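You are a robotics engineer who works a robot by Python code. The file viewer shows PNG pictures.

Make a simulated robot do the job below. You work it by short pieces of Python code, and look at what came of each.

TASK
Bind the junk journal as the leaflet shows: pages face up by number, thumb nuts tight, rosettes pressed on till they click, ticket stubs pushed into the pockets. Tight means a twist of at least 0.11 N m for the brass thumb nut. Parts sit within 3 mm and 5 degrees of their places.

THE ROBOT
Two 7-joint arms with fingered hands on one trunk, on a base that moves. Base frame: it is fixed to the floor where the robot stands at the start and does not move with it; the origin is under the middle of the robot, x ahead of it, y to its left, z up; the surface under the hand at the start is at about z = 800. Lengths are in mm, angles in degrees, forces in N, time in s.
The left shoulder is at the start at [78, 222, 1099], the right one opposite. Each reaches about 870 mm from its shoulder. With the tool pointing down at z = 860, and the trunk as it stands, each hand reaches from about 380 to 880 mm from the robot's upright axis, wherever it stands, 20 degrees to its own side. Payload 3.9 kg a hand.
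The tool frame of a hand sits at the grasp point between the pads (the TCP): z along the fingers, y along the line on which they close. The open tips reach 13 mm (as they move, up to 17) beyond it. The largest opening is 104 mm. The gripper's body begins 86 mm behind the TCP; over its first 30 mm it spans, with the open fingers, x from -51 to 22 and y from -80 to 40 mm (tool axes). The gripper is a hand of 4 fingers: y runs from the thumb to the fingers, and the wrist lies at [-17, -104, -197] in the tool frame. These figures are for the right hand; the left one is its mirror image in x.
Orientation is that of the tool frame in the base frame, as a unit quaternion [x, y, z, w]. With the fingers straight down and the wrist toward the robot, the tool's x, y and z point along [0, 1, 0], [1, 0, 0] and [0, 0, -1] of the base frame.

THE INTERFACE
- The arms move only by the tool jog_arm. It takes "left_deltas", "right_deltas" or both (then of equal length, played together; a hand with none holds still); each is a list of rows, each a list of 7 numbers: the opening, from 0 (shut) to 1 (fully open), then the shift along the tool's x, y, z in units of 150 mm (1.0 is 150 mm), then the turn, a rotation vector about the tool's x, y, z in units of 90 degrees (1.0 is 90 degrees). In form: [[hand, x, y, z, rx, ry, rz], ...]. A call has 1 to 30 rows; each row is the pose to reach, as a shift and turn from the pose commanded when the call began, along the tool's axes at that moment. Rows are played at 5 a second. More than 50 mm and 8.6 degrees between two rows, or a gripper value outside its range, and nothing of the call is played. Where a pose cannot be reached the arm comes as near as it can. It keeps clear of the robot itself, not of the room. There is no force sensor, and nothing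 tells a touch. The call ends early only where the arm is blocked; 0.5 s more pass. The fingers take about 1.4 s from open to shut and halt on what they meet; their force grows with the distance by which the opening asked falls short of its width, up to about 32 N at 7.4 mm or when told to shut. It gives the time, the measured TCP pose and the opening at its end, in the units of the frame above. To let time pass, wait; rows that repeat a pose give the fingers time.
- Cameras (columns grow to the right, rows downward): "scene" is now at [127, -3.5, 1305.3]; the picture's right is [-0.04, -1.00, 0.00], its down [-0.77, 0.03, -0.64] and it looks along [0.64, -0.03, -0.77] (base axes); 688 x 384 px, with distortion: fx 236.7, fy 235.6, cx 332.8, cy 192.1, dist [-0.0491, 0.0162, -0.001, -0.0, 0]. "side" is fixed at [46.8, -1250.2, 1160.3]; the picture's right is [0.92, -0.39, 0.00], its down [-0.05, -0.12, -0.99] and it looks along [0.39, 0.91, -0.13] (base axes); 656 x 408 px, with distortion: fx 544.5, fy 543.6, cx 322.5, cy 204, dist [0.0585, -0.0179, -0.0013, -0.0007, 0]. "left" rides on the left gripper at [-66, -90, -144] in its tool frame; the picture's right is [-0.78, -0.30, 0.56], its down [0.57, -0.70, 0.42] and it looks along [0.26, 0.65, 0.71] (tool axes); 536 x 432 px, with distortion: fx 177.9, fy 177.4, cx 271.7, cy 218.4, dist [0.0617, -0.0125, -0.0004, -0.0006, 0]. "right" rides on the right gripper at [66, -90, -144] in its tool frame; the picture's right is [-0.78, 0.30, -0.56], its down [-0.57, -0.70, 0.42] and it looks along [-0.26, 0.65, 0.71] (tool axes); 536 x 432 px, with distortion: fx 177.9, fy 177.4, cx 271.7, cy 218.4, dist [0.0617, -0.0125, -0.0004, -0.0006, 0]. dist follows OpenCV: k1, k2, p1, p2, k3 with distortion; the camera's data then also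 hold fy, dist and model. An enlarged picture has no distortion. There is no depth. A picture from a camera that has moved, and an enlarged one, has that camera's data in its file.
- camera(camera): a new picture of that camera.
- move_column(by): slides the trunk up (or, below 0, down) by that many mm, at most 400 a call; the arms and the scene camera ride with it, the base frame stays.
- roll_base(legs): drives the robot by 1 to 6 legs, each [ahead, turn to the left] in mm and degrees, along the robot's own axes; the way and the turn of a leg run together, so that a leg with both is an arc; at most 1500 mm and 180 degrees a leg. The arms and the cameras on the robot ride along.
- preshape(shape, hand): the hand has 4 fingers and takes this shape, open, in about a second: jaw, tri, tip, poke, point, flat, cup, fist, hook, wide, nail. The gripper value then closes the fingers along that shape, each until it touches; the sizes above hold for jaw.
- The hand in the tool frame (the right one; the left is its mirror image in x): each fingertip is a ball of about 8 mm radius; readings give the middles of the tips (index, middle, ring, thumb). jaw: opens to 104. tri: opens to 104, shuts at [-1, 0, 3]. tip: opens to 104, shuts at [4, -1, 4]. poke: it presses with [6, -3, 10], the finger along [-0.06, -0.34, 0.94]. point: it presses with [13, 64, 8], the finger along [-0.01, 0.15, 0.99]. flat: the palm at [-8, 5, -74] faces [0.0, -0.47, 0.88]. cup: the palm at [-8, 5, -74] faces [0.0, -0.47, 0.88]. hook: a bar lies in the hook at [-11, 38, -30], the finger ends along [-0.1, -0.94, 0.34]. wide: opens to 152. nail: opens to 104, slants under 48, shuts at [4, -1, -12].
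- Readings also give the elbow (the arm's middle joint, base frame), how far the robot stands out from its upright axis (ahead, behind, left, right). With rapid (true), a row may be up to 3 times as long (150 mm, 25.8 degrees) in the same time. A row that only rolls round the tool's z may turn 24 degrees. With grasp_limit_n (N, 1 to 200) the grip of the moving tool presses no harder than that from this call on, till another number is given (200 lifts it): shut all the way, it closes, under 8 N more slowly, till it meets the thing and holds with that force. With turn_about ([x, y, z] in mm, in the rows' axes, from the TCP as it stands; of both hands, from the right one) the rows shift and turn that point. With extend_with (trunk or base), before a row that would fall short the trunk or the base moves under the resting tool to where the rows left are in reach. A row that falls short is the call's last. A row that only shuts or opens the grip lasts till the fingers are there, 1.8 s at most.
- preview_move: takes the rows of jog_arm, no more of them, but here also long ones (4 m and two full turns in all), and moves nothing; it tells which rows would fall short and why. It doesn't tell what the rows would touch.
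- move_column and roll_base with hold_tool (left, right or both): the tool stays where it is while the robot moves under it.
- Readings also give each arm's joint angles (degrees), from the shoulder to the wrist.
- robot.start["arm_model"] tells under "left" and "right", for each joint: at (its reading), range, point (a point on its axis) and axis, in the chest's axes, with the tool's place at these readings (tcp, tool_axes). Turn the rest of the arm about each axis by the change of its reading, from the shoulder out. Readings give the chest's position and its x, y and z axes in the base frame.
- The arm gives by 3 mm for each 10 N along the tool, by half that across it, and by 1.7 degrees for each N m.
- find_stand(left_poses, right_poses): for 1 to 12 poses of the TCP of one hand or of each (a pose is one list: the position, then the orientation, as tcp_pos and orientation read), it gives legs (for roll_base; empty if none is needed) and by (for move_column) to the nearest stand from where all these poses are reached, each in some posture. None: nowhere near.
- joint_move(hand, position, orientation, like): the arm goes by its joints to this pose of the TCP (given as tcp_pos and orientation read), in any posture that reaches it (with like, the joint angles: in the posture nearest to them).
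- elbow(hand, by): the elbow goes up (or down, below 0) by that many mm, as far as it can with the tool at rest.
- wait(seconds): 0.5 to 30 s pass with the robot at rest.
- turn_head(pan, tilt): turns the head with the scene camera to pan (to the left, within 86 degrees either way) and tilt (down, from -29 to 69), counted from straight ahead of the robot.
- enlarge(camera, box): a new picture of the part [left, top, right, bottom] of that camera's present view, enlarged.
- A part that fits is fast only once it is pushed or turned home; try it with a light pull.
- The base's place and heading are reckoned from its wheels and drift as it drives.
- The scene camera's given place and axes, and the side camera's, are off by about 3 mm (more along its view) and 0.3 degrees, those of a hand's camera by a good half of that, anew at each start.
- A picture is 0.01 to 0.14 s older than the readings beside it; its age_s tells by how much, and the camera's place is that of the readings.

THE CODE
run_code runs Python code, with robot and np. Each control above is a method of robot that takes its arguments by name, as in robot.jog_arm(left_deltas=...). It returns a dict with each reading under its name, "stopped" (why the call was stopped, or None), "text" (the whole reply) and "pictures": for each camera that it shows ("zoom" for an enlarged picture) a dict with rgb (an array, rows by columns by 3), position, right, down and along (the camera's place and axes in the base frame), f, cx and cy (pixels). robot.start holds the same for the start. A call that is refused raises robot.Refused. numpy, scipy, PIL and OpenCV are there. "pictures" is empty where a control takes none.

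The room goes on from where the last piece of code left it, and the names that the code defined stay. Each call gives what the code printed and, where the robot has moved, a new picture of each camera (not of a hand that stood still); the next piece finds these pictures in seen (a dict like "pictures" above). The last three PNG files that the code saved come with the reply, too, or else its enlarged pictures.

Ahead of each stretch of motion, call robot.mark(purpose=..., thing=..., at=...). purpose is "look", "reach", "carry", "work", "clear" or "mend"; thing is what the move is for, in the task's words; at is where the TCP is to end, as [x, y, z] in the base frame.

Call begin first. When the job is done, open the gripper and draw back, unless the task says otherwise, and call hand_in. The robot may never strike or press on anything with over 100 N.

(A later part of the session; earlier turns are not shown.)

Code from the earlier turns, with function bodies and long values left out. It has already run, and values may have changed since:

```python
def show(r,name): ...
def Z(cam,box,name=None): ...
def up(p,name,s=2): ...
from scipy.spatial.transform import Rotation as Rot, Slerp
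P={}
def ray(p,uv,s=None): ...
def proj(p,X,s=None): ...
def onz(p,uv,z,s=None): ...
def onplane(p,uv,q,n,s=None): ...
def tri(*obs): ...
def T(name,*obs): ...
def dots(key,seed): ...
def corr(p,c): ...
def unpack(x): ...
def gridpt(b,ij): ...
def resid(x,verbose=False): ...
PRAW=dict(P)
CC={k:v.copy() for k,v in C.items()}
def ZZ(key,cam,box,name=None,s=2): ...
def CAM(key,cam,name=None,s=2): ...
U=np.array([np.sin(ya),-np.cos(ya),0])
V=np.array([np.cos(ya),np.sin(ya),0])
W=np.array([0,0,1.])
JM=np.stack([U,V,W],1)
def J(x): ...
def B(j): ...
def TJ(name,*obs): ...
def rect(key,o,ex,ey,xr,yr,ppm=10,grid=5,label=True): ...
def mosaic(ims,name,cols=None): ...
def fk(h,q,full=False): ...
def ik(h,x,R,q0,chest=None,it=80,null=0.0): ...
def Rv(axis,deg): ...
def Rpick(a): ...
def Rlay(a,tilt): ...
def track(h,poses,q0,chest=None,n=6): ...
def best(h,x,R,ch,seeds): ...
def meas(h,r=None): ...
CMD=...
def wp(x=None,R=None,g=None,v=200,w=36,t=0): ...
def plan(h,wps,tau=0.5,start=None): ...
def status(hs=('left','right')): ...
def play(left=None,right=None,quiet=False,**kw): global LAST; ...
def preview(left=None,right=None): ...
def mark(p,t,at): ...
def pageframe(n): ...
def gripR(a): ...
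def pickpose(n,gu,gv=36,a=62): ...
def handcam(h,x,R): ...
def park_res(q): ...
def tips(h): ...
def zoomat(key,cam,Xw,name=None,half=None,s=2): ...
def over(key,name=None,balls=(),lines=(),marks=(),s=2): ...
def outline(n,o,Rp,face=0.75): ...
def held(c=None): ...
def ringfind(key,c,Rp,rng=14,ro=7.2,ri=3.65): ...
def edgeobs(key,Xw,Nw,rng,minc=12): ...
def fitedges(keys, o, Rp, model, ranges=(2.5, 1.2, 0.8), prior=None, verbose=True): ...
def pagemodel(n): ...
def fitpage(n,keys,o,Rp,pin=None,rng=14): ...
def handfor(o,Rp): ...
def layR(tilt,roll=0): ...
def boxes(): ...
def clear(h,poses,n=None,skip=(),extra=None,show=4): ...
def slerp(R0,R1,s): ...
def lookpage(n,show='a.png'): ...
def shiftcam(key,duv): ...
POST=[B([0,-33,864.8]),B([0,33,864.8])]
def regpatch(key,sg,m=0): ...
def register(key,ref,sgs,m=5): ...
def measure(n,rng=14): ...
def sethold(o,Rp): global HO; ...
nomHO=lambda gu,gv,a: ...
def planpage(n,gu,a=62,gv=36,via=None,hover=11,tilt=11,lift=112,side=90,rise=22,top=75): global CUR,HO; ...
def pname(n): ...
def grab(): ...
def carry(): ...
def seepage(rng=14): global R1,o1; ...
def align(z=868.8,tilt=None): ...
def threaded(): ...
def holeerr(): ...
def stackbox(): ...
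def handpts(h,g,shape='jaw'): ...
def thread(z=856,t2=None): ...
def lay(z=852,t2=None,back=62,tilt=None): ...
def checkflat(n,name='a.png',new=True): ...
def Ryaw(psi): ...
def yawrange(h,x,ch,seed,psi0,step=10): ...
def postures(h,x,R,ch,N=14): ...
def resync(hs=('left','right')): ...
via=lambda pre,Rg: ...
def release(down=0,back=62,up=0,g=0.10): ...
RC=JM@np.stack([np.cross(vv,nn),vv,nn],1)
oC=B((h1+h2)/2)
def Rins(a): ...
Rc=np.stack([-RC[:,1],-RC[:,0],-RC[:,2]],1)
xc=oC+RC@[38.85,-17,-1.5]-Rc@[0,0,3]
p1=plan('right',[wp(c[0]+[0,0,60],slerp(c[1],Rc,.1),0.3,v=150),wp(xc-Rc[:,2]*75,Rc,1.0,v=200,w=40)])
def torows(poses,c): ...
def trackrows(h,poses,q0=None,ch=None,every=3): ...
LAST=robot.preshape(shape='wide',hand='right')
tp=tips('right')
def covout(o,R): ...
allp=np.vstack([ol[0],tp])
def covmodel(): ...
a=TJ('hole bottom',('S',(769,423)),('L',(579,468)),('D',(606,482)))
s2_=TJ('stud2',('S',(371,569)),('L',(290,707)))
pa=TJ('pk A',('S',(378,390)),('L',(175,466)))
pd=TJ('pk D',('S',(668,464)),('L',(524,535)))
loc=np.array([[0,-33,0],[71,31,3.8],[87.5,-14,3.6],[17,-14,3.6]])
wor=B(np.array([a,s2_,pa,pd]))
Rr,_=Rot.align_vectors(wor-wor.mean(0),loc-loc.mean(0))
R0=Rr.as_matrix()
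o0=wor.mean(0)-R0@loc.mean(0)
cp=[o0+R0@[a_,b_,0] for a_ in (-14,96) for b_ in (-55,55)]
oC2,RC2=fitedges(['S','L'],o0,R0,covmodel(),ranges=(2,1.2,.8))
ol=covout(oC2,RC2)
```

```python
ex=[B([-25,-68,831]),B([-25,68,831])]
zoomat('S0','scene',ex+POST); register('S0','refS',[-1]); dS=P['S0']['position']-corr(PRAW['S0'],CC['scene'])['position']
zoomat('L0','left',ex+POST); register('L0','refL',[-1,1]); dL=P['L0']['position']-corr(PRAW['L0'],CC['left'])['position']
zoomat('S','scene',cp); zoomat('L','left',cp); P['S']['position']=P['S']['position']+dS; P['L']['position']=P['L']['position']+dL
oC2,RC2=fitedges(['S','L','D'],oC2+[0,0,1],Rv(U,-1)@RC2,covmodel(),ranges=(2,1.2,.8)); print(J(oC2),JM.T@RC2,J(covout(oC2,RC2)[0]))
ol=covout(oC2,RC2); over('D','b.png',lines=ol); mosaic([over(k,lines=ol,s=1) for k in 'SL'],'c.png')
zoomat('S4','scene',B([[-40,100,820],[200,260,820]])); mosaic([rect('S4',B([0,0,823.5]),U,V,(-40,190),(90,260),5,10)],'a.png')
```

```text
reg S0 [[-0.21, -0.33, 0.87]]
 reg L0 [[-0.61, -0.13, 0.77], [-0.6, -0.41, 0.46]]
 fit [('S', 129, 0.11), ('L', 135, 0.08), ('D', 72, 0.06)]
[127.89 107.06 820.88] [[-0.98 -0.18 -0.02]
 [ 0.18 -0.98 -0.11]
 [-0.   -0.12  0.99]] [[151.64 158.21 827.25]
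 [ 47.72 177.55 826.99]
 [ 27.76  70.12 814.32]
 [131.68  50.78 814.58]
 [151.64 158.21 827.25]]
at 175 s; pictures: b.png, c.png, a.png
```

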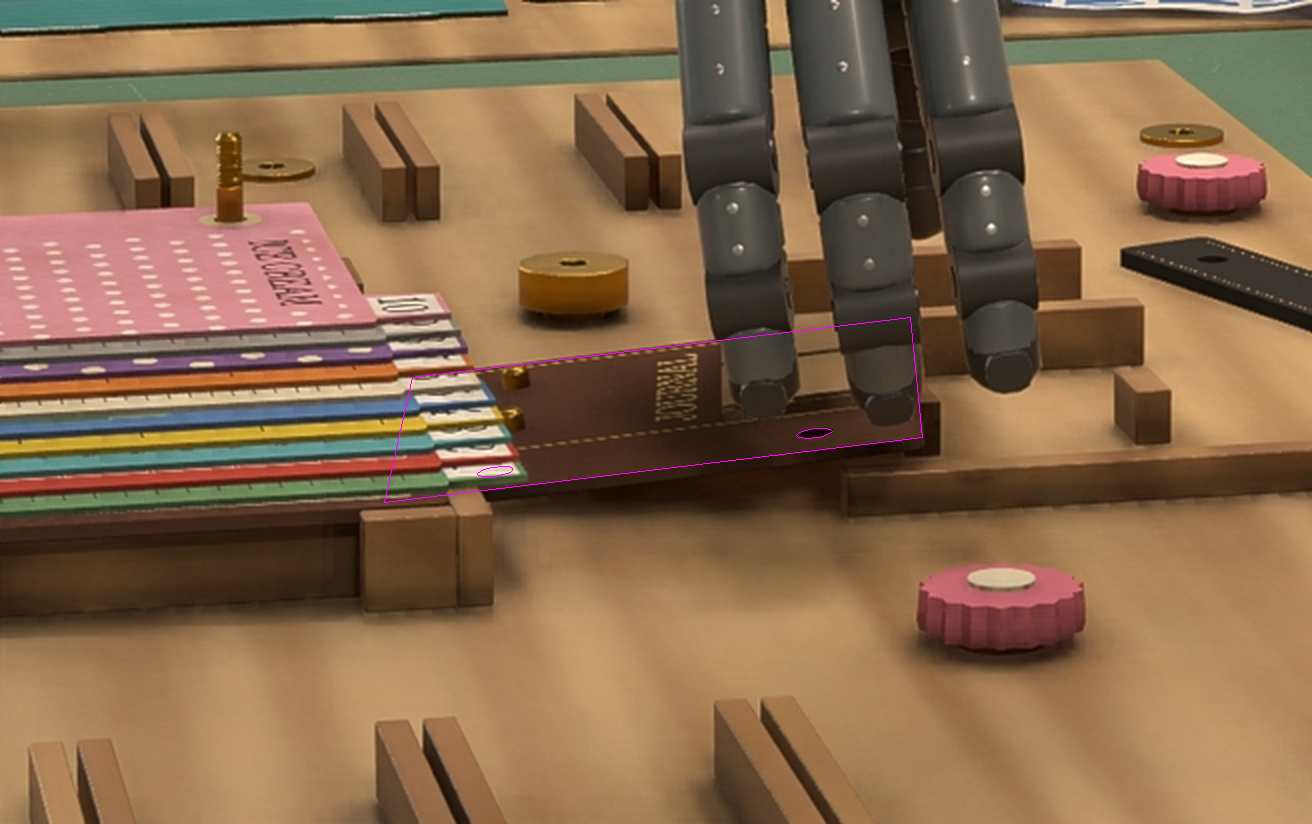

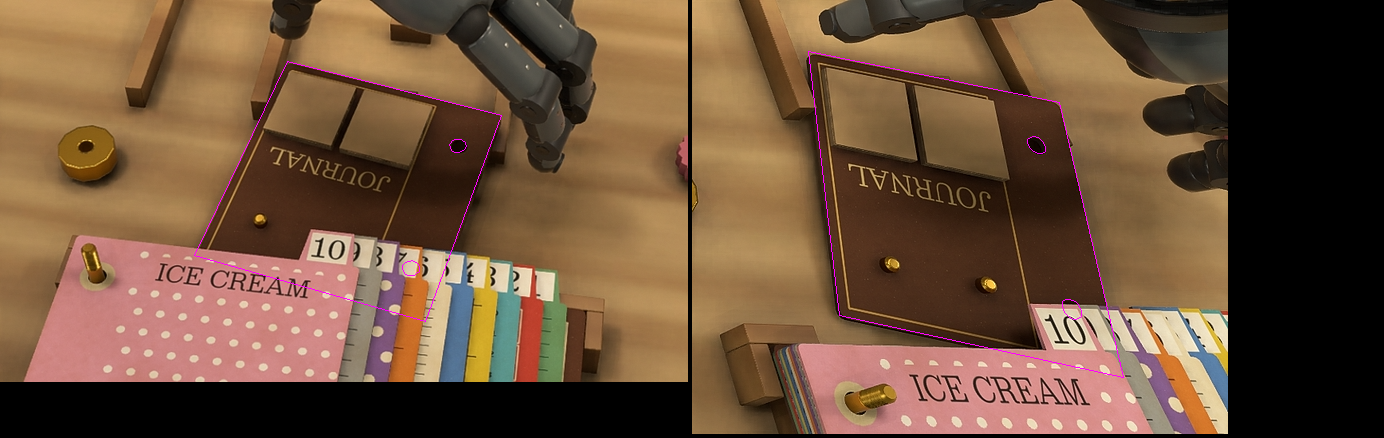

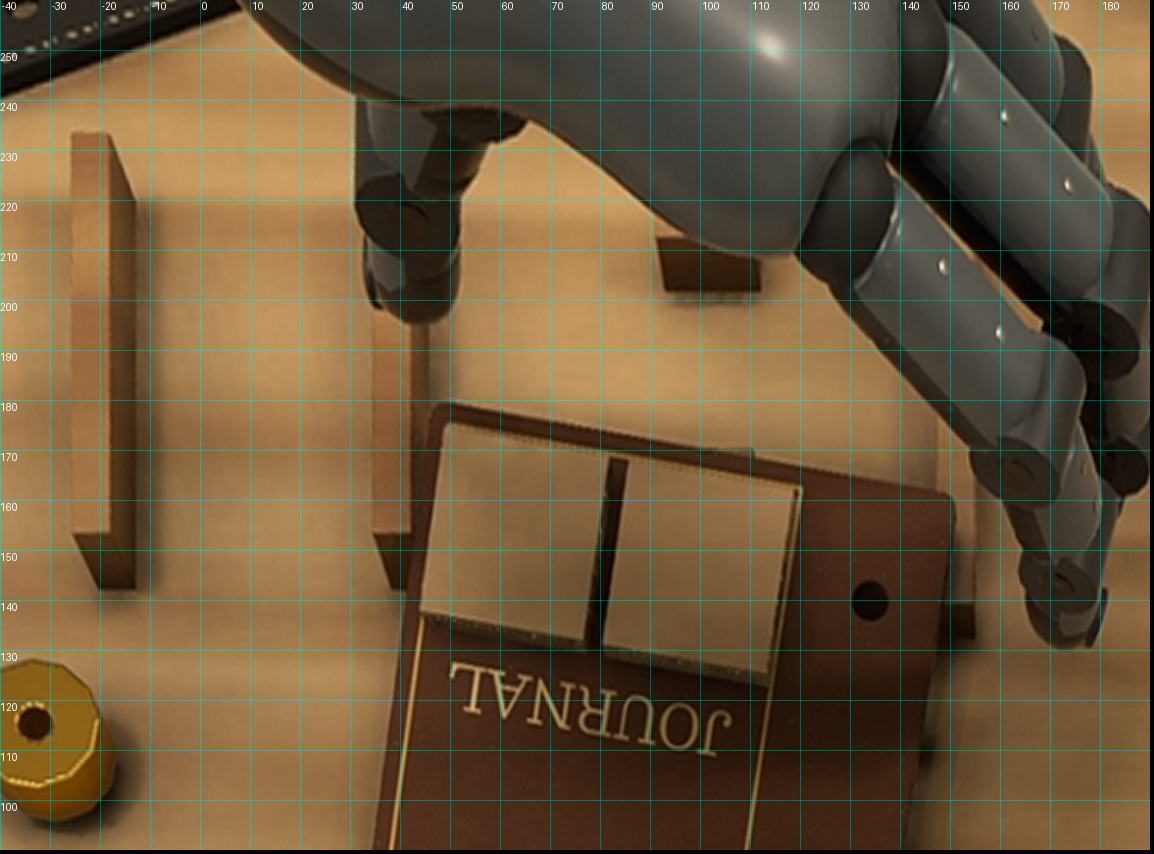

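```python
uh=RC2[:,0].copy(); uh[2]=0; uh/=np.linalg.norm(uh); y=-uh; z=-W; Rc2=np.stack([np.cross(y,z),y,z],1)
Rc2=Rc2@Rv([1,0,0],-1.6)@Rv([0,1,0],1.5)
ft=np.array([[12.6,64.3,0],[-10.8,65,1.4],[-35.5,65,-3.3],[0.1,-66.5,-2.6]])
xc2=oC2+RC2@[38.85+0.3,-13,-1.5]; xc2[2]=0; xc2[2]=821.8-(ft@Rc2.T)[1,2]
print(J(xc2+ft@Rc2.T)); print((xc2+ft@Rc2.T-oC2)@RC2)
```

```text
[[157.28 127.71 823.79]
 [153.75 104.61 821.8 ]
 [149.1   80.24 825.85]
 [ 26.38 139.29 822.41]]
[[-25.12 -25.84  -0.13]
 [-25.87  -2.41   0.58]
 [-25.77  21.77   7.46]
 [105.69 -13.24   0.27]]
at 175 s; pictures: none, as the robot has not moved
```

```python
xc2=oC2+RC2@[38.85-0.6,-14.5,-1.5]; xc2[2]=821.8-(ft@Rc2.T)[1,2]
mark('mend','front cover',xc2)
play(None,plan('right',[wp(xc2+[0,0,28]+6*V,Rc2,v=80),wp(xc2+[0,0,10],v=50)],tau=0.3)); print(LAST['right_fingertips'])
tp=tips('right'); print(J(tp)); print((tp-oC2)@RC2)
ol=covout(oC2,RC2); allp=np.vstack([ol[0],tp])
for k,cam,nm in (('S','scene','a.png'),('L','left','b.png'),('D','side','c.png')):
    zoomat(k,cam,allp); over(k,nm,lines=ol,balls=[(t,8) for t in tp])
```

```text
right J [ 92.33 131.15 830.1 ] err [-0.62  2.77 -1.57] rot [-0.15  0.13  0.  ] gap 111.6 q [ 110.   10. -125.   54.  -54.   97.  -20.]
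t 176.3 chest [-0.5, 0.3, 1097.1] stopped None
[[13.0, 64.5, 0.1], [-10.6, 65.3, 1.3], [-34.4, 63.7, -1.8], [0.3, -65.0, -0.8]]
[[158.1  132.15 831.99]
 [154.62 108.82 830.26]
 [148.62  85.67 832.76]
 [ 28.48 143.31 829.21]]
[[-25.13 -31.26   7.49]
 [-25.98  -7.65   8.49]
 [-24.32  15.77  13.73]
 [104.34 -18.33   6.52]]
at 176 s; pictures: scene, right, side, a.png, b.png, c.png
```

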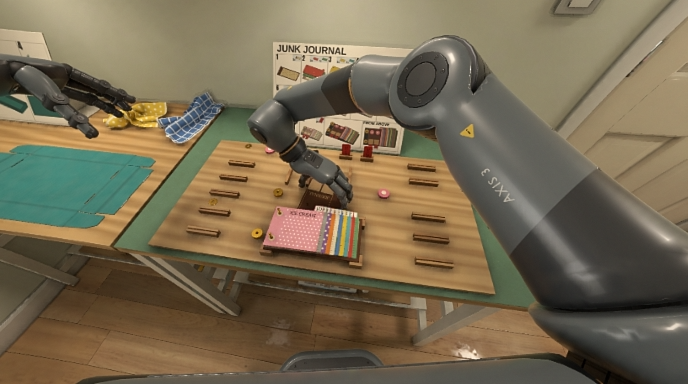

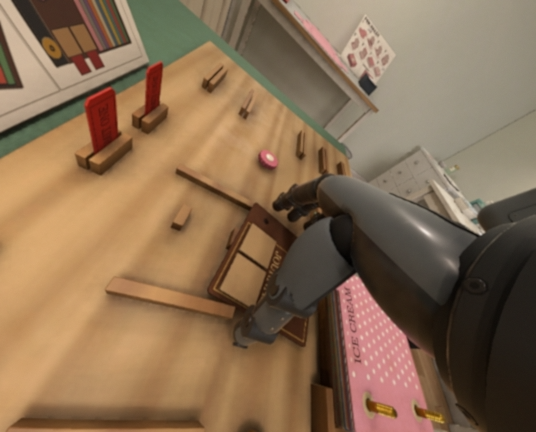

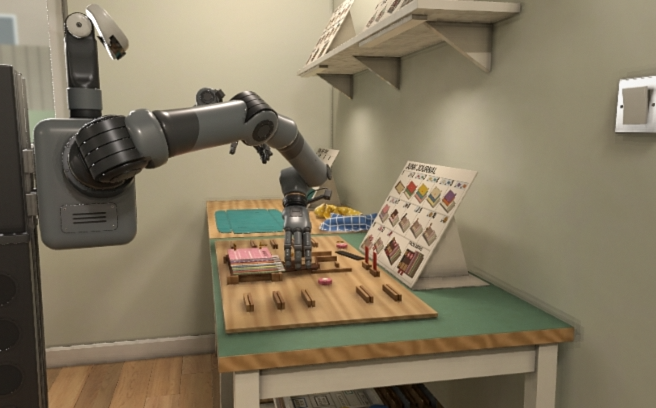

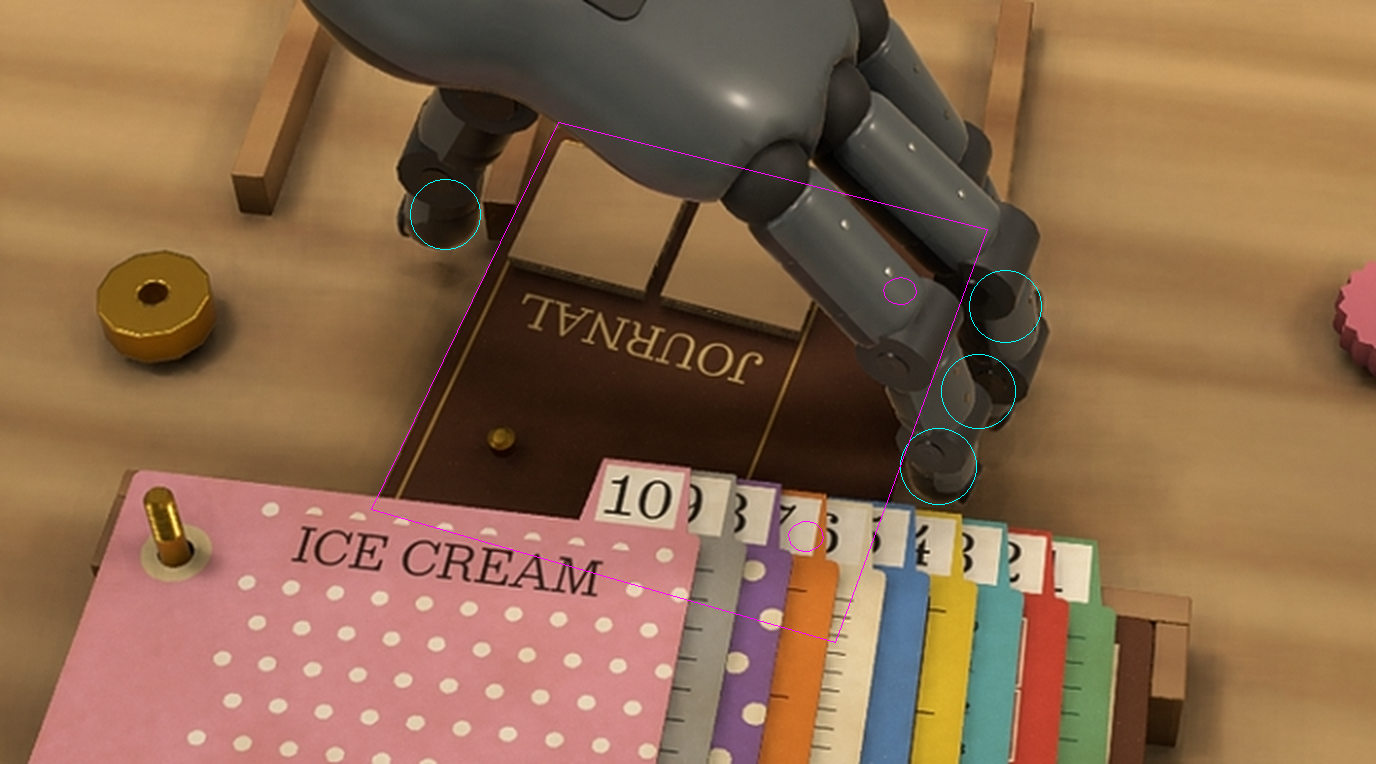

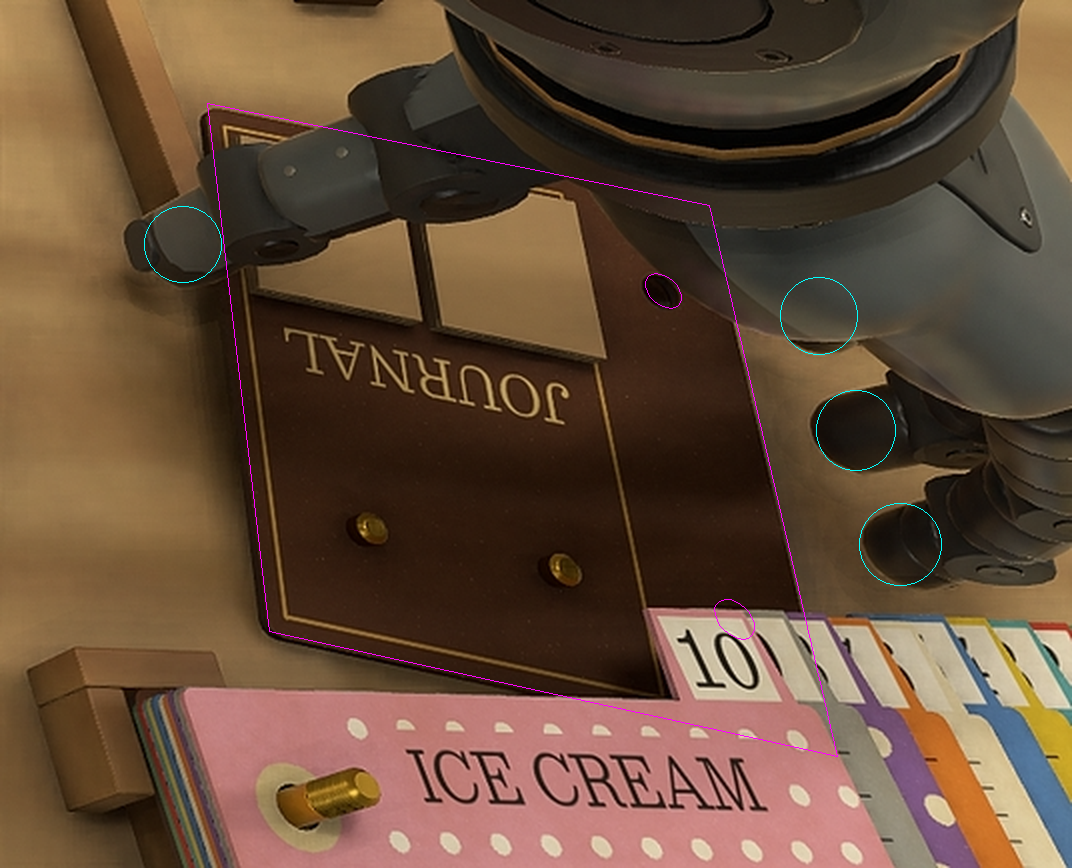

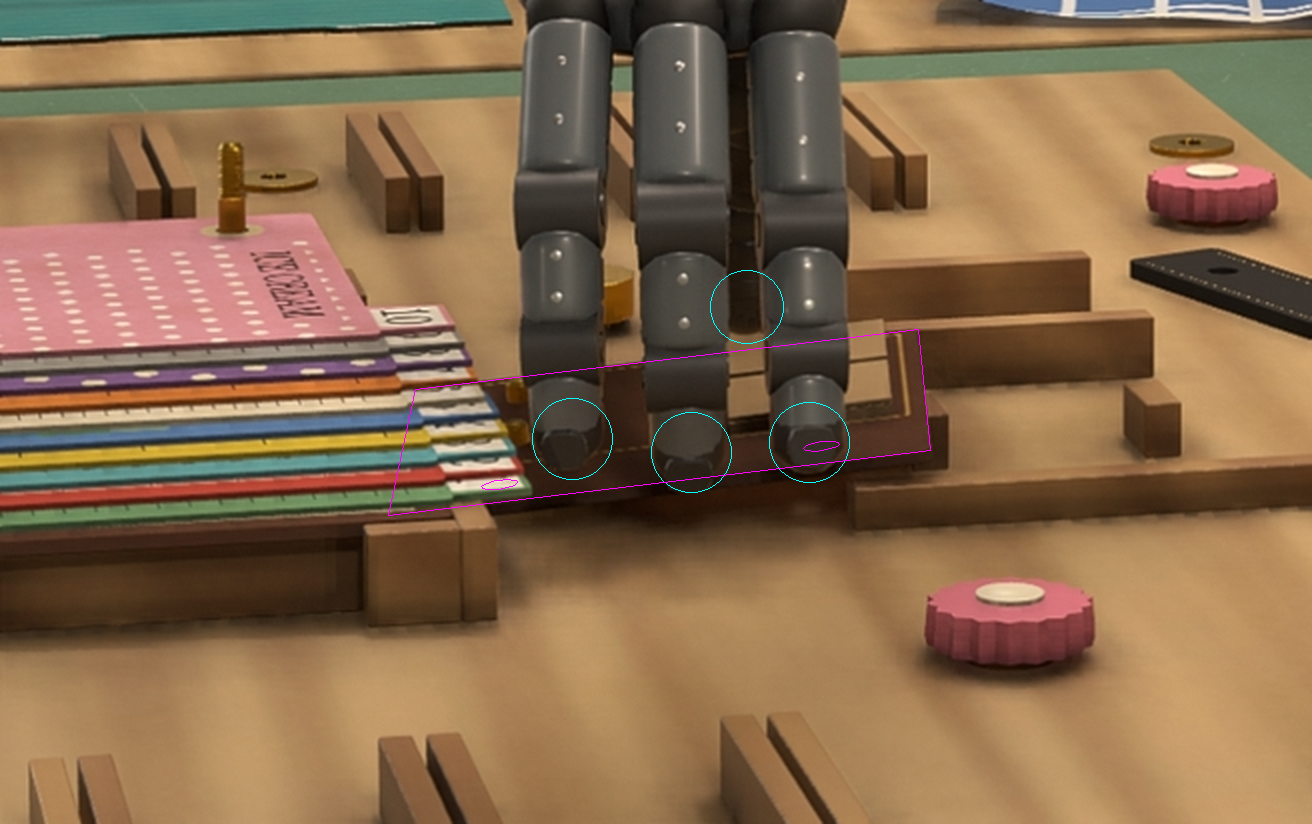

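```python
x1=CMD['right'][0]-2.5*V-0.3*U-[0,0,9.3]
mark('mend','front cover',x1)
pp=plan('right',[wp(x1,v=25)],tau=0.2); play(None,pp+[(x1,Rc2,0.70),(x1,Rc2,0.645),(x1,Rc2,0.645),(x1,Rc2,0.645)],grasp_limit_n=22); print(LAST['right_fingertips'])
tp=tips('right'); print(J(tp)); print((tp-oC2)@RC2)
allp=np.vstack([ol[0],tp])
for k,cam,nm in (('S','scene','a.png'),('L','left','b.png'),('D','side','c.png')):
    zoomat(k,cam,allp); over(k,nm,lines=ol,balls=[(t,8) for t in tp])
```

```text
right J [ 94.99 127.39 824.7 ] err [2.33 1.5  2.33] rot [ 0.09  0.02 -0.13] gap 99.7 q [ 109.    9. -125.   53.  -54.   97.  -20.]
t 179.1 chest [-1.4, -0.5, 1096.6] stopped None
[[12.0, 57.6, 3.2], [-11.2, 58.1, 4.0], [-34.0, 51.7, 0.3], [-0.2, -58.9, 1.5]]
[[153.88 128.58 823.41]
 [150.12 105.71 821.98]
 [139.51  84.42 824.88]
 [ 37.14 138.13 821.58]]
[[-21.62 -26.03  -0.53]
 [-22.1   -2.85   0.72]
 [-15.58  19.54   6.25]
 [ 94.9  -13.96  -0.67]]
at 179 s; pictures: scene, right, side, a.png, b.png, c.png
```

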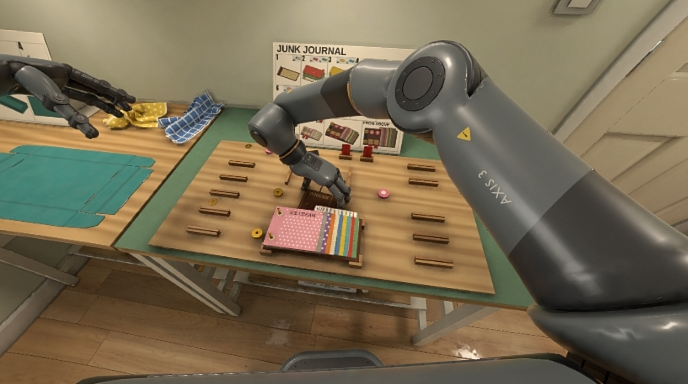

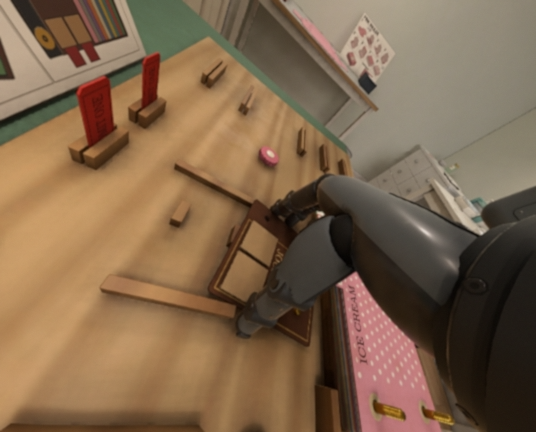

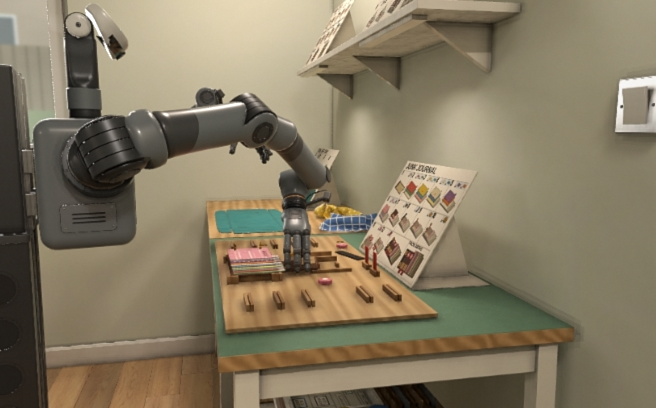

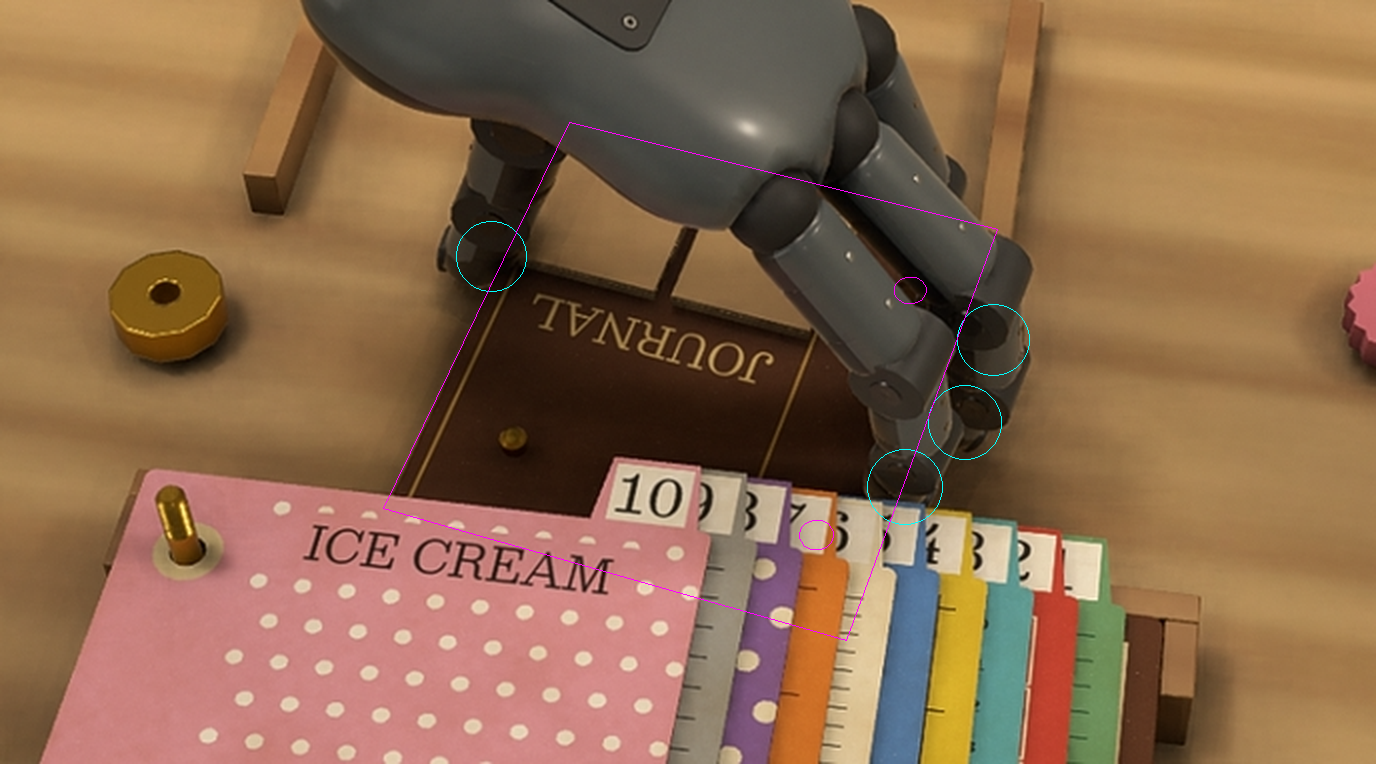

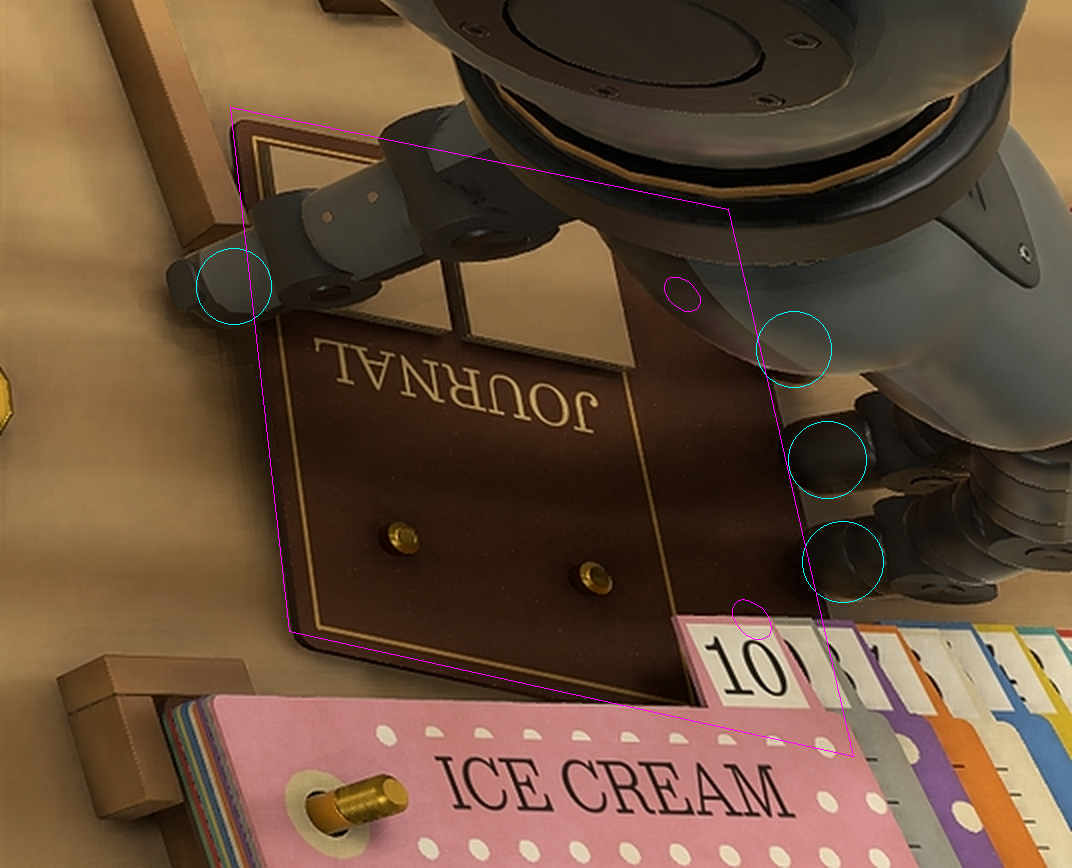

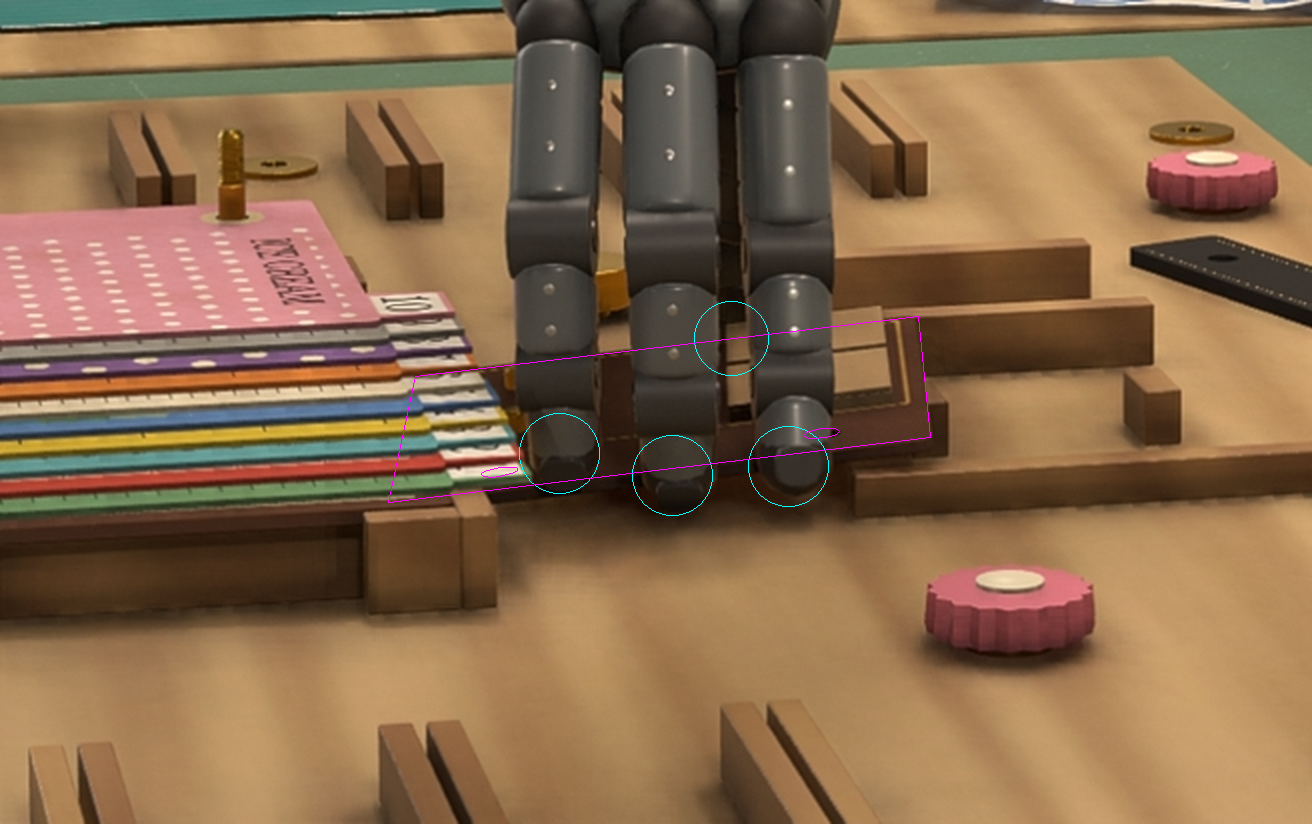

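```python
c=CMD['right']; HO=(c[1].T@(oC2-c[0]-[0,0,3]),c[1].T@RC2)
x0=c[0]; xe=x0+34*V+3*U+[0,0,21]
mark('carry','front cover',xe)
play(None,plan('right',[wp(x0+3.5*V+[0,0,7],v=20),wp(x0+7*V+[0,0,16.5],v=25),wp(xe,v=45)],tau=0.2)); print(LAST['right_fingertips'])
o,R=held(); ol=covout(o,R); tp=tips('right'); allp=np.vstack([ol[0],tp])
for k,cam,nm in (('S','scene','a.png'),('L','left','b.png'),('D','side','c.png')):
    zoomat(k,cam,allp); over(k,nm,lines=ol)
```

```text
right J [ 95.7  161.52 841.7 ] err [ 0.05  1.64 -1.67] rot [-0.14  0.13 -0.13] gap 93.9 q [ 108.    8. -126.   45.  -55.  100.  -26.]
t 181.3 chest [-1.4, 0.2, 1097.3] stopped None
[[12.4, 55.2, 4.6], [-11.0, 55.9, 3.7], [-34.0, 56.1, -0.5], [-0.6, -56.8, 1.9]]
at 181 s; pictures: scene, right, side, a.png, b.png, c.png
```

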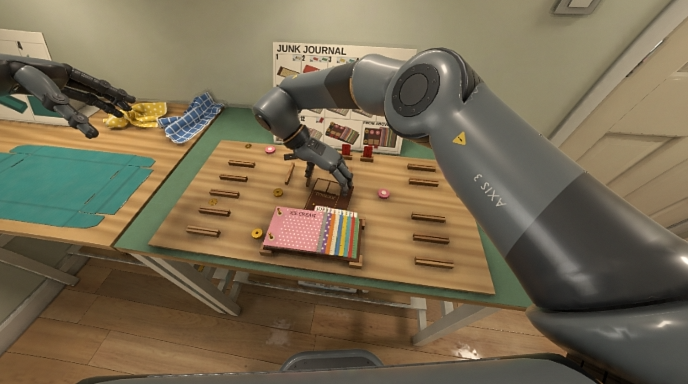

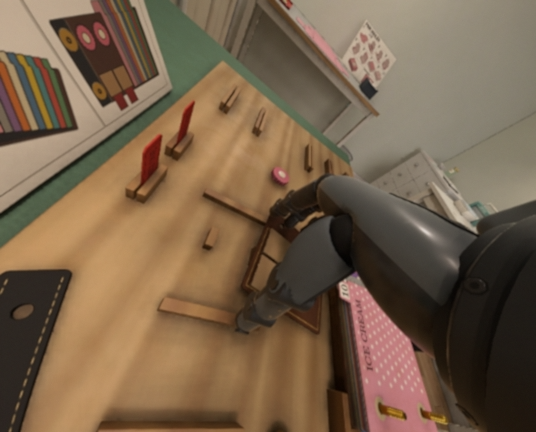

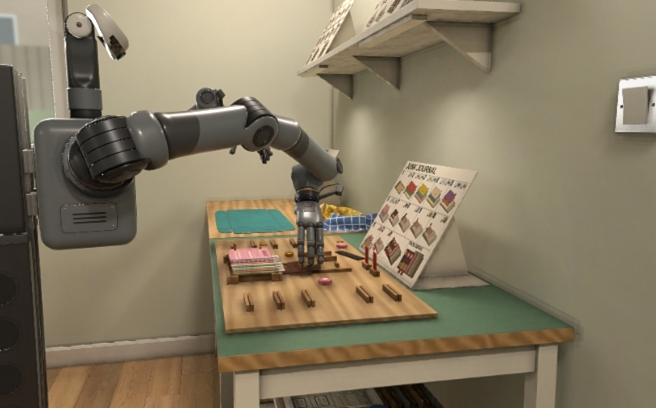

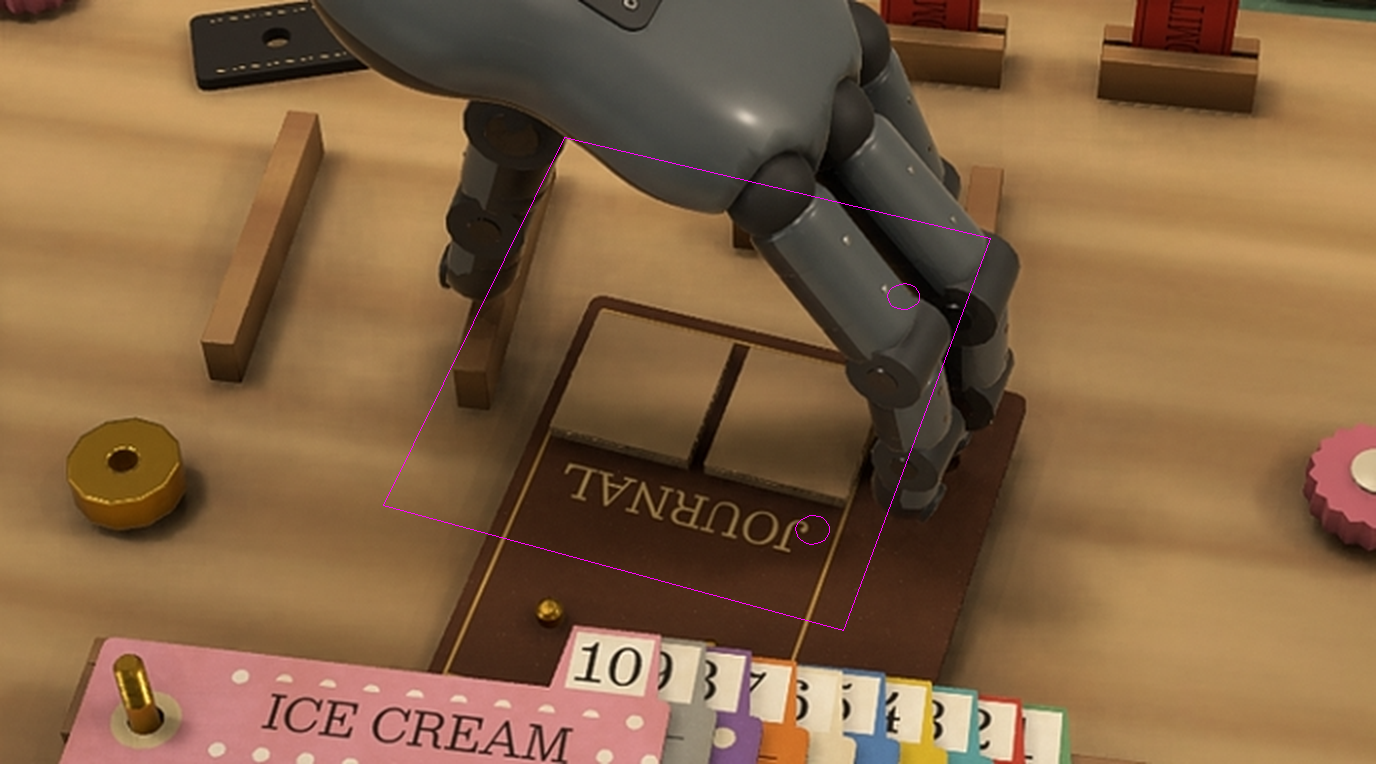

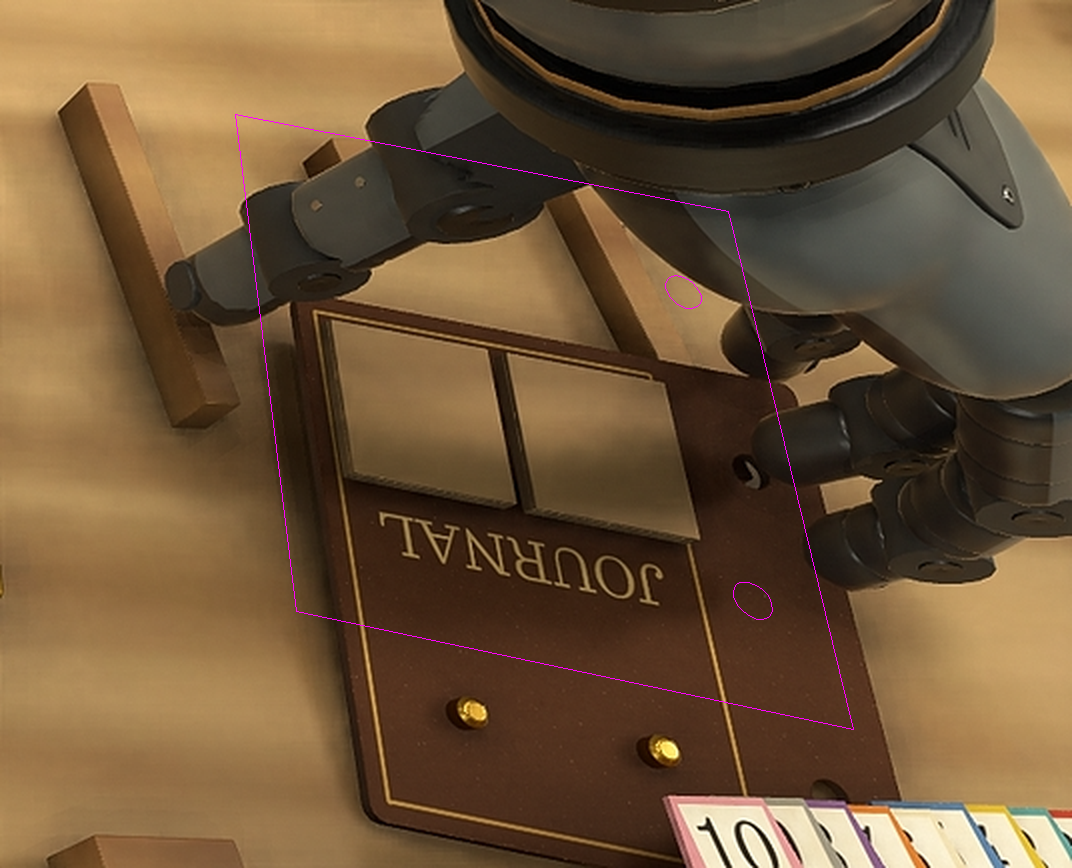

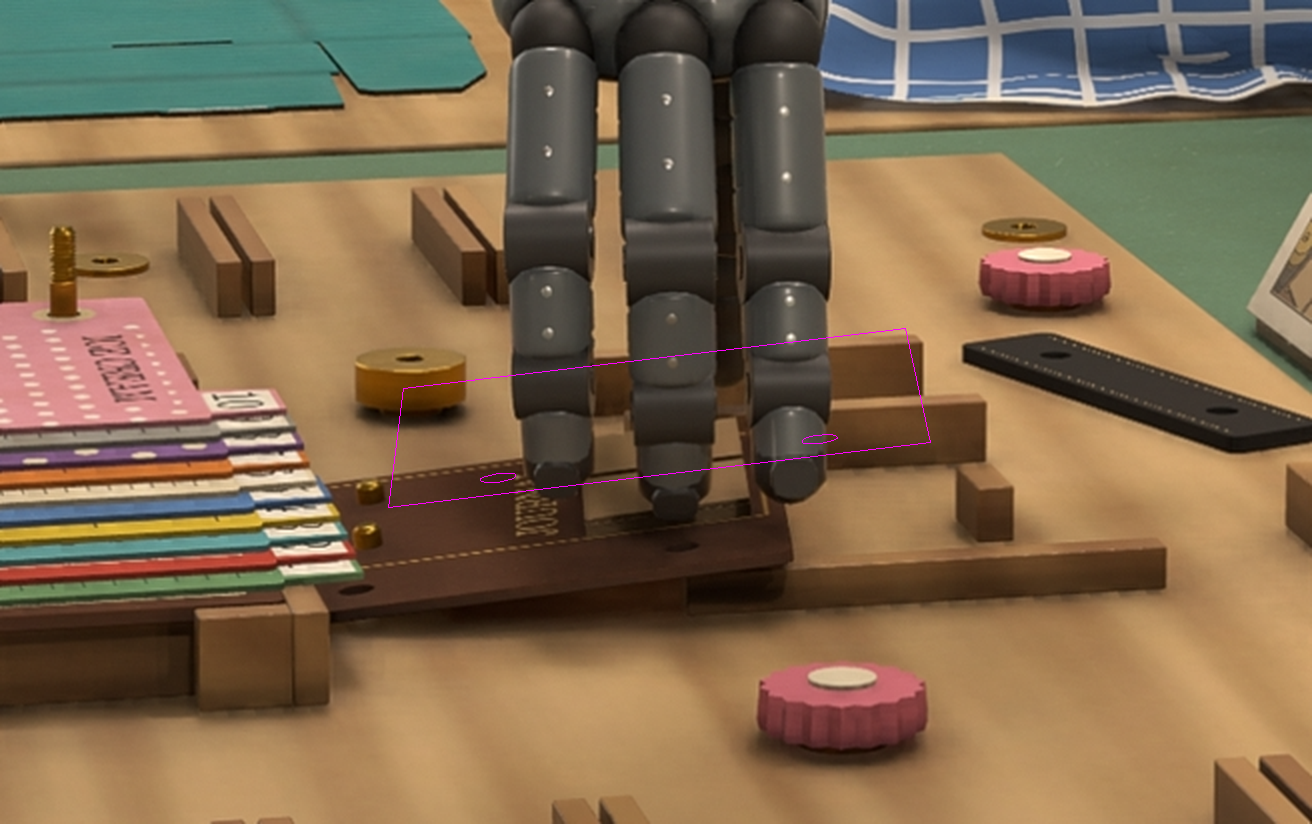

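```python
def regoffsets():
    global dS,dL
    ex=[B([-25,-68,831]),B([-25,68,831])]
    zoomat('S0','scene',ex+POST); register('S0','refS',[-1]); dS=P['S0']['position']-corr(PRAW['S0'],CC['scene'])['position']
    zoomat('L0','left',ex+POST); register('L0','refL',[-1,1]); dL=P['L0']['position']-corr(PRAW['L0'],CC['left'])['position']
def zr(key,cam,X_,name=None,half=None):
    zoomat(key,cam,X_,name,half)
    if cam=='scene': P[key]['position']=P[key]['position']+dS
    if cam=='left': P[key]['position']=P[key]['position']+dL
regoffsets(); P['S']['position']=P['S']['position']+dS; P['L']['position']=P['L']['position']+dL
s2_=TJ('stud2',('S',(549,608)),('L',(473,712)),('D',(371,486)))
pa=TJ('pk A',('S',(552,429)),('L',(352,477))); pd=TJ('pk D',('S',(843,501)),('L',(699,539))); pe=TJ('pk F',('S',(601,309)),('L',(332,319)))
loc=np.array([[87.5,-48.5,3.6],[71,31,3.8],[87.5,-14,3.6],[17,-14,3.6]]); wor=B(np.array([pe,s2_,pa,pd]))
Rr,_=Rot.align_vectors(wor-wor.mean(0),loc-loc.mean(0)); R0=Rr.as_matrix(); o0=wor.mean(0)-R0@loc.mean(0)
oC2,RC2=fitedges(['S','L','D'],o0,R0,covmodel(),ranges=(2,1.2,.8)); print(J(oC2),JM.T@RC2,J(covout(oC2,RC2)[0]))
ol=covout(oC2,RC2); mosaic([over(k,lines=ol,s=1) for k in 'SLD'],'c.png',2)
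Rn=np.stack([RC2[:,0],-RC2[:,1],-RC2[:,2]],1); print(np.linalg.det(Rn),np.degrees(np.arctan2(Rn[1,1],Rn[0,1])))
xn=oC2+RC2@[39,-31.25,0]-Rn@[4,-1,4]
c=CMD['right']
p1=plan('right',[wp(c[0]+[0,0,25],slerp(c[1],Rn,.15),v=100),wp(xn-Rn[:,2]*55,Rn,v=150,w=40)])
p2=plan('right',[wp(xn),wp(xn+[0,0,60]),wp(B([70,60,905]),Ryaw(-106)),wp(B([43,-31,885]),Ryaw(-190.8)),wp(B([43,-31,855]))],start=p1[-1])
r=preview(None,p1+p2); trackrows('right',p1+p2,every=6)
```

```text
reg S0 [[-0.34, -0.39, 0.87]]
 reg L0 [[-1.58, -1.25, 0.81], [-1.64, -1.38, 0.44]]
stud2 J [ 69.96  90.72 820.76] B [494.17  30.86 820.76] [0.07 0.29 0.25]
pk A J [ 61.47 137.39 824.9 ] B [541.61  30.44 824.9 ] [0.38 0.38]
pk D J [129.92 125.74 826.13] B [517.33 -34.6  826.13] [0.26 0.26]
pk F J [ 66.88 170.85 830.54] B [573.46  18.86 830.54] [0.16 0.16]
 fit [('S', 122, 0.12), ('L', 134, 0.09), ('D', 85, 0.09)]
[144.83 109.57 821.25] [[-0.99 -0.16 -0.02]
 [ 0.17 -0.98 -0.12]
 [-0.   -0.12  0.99]] [[167.7  161.07 827.99]
 [ 63.47 178.64 827.75]
 [ 45.35  70.98 814.33]
 [149.58  53.41 814.57]
 [167.7  161.07 827.99]]
1.0000000000000013 -20.354392856843837
46 rows: every row is in reach
right fingertips at the last pose, as now bent (base frame): [[324.0, 79.0, 851.0], [329.0, 101.0, 851.0], [333.0, 124.0, 855.0], [438.0, 69.0, 853.0]]
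0 [ 107.    9. -122.   46.  -59.  101.  -26.] 0.0 [ 256.   -7. 1168.]
6 [ 115.   21. -114.   74.  -83.   91.  -43.] 0.0 [ 300.   -6. 1228.]
12 [ 117.   38. -110.  102. -107.   74.  -64.] 0.0 [ 378.   -6. 1260.]
18 [ 111.   41. -106.  103. -113.   74.  -67.] 0.0 [ 394.    4. 1239.]
24 [ 114.   27. -104.   87.  -90.   94.  -43.] 0.0 [ 325.   -3. 1240.]
30 [ 116.   17. -110.   71.  -62.  102.  -16.] 0.0 [ 279.  -14. 1228.]
36 [ 111.   18. -110.   68.  -41.  100.   20.] 0.0 [ 285.   -3. 1204.]
42 [ 102.   28. -104.   80.  -34.   82.   59.] 0.0 [ 342.   19. 1182.]
45 [  97.   28. -102.   82.  -38.   77.   65.] 0.0 [ 351.   25. 1156.]
at 181 s; pictures: scene, side, c.png
```

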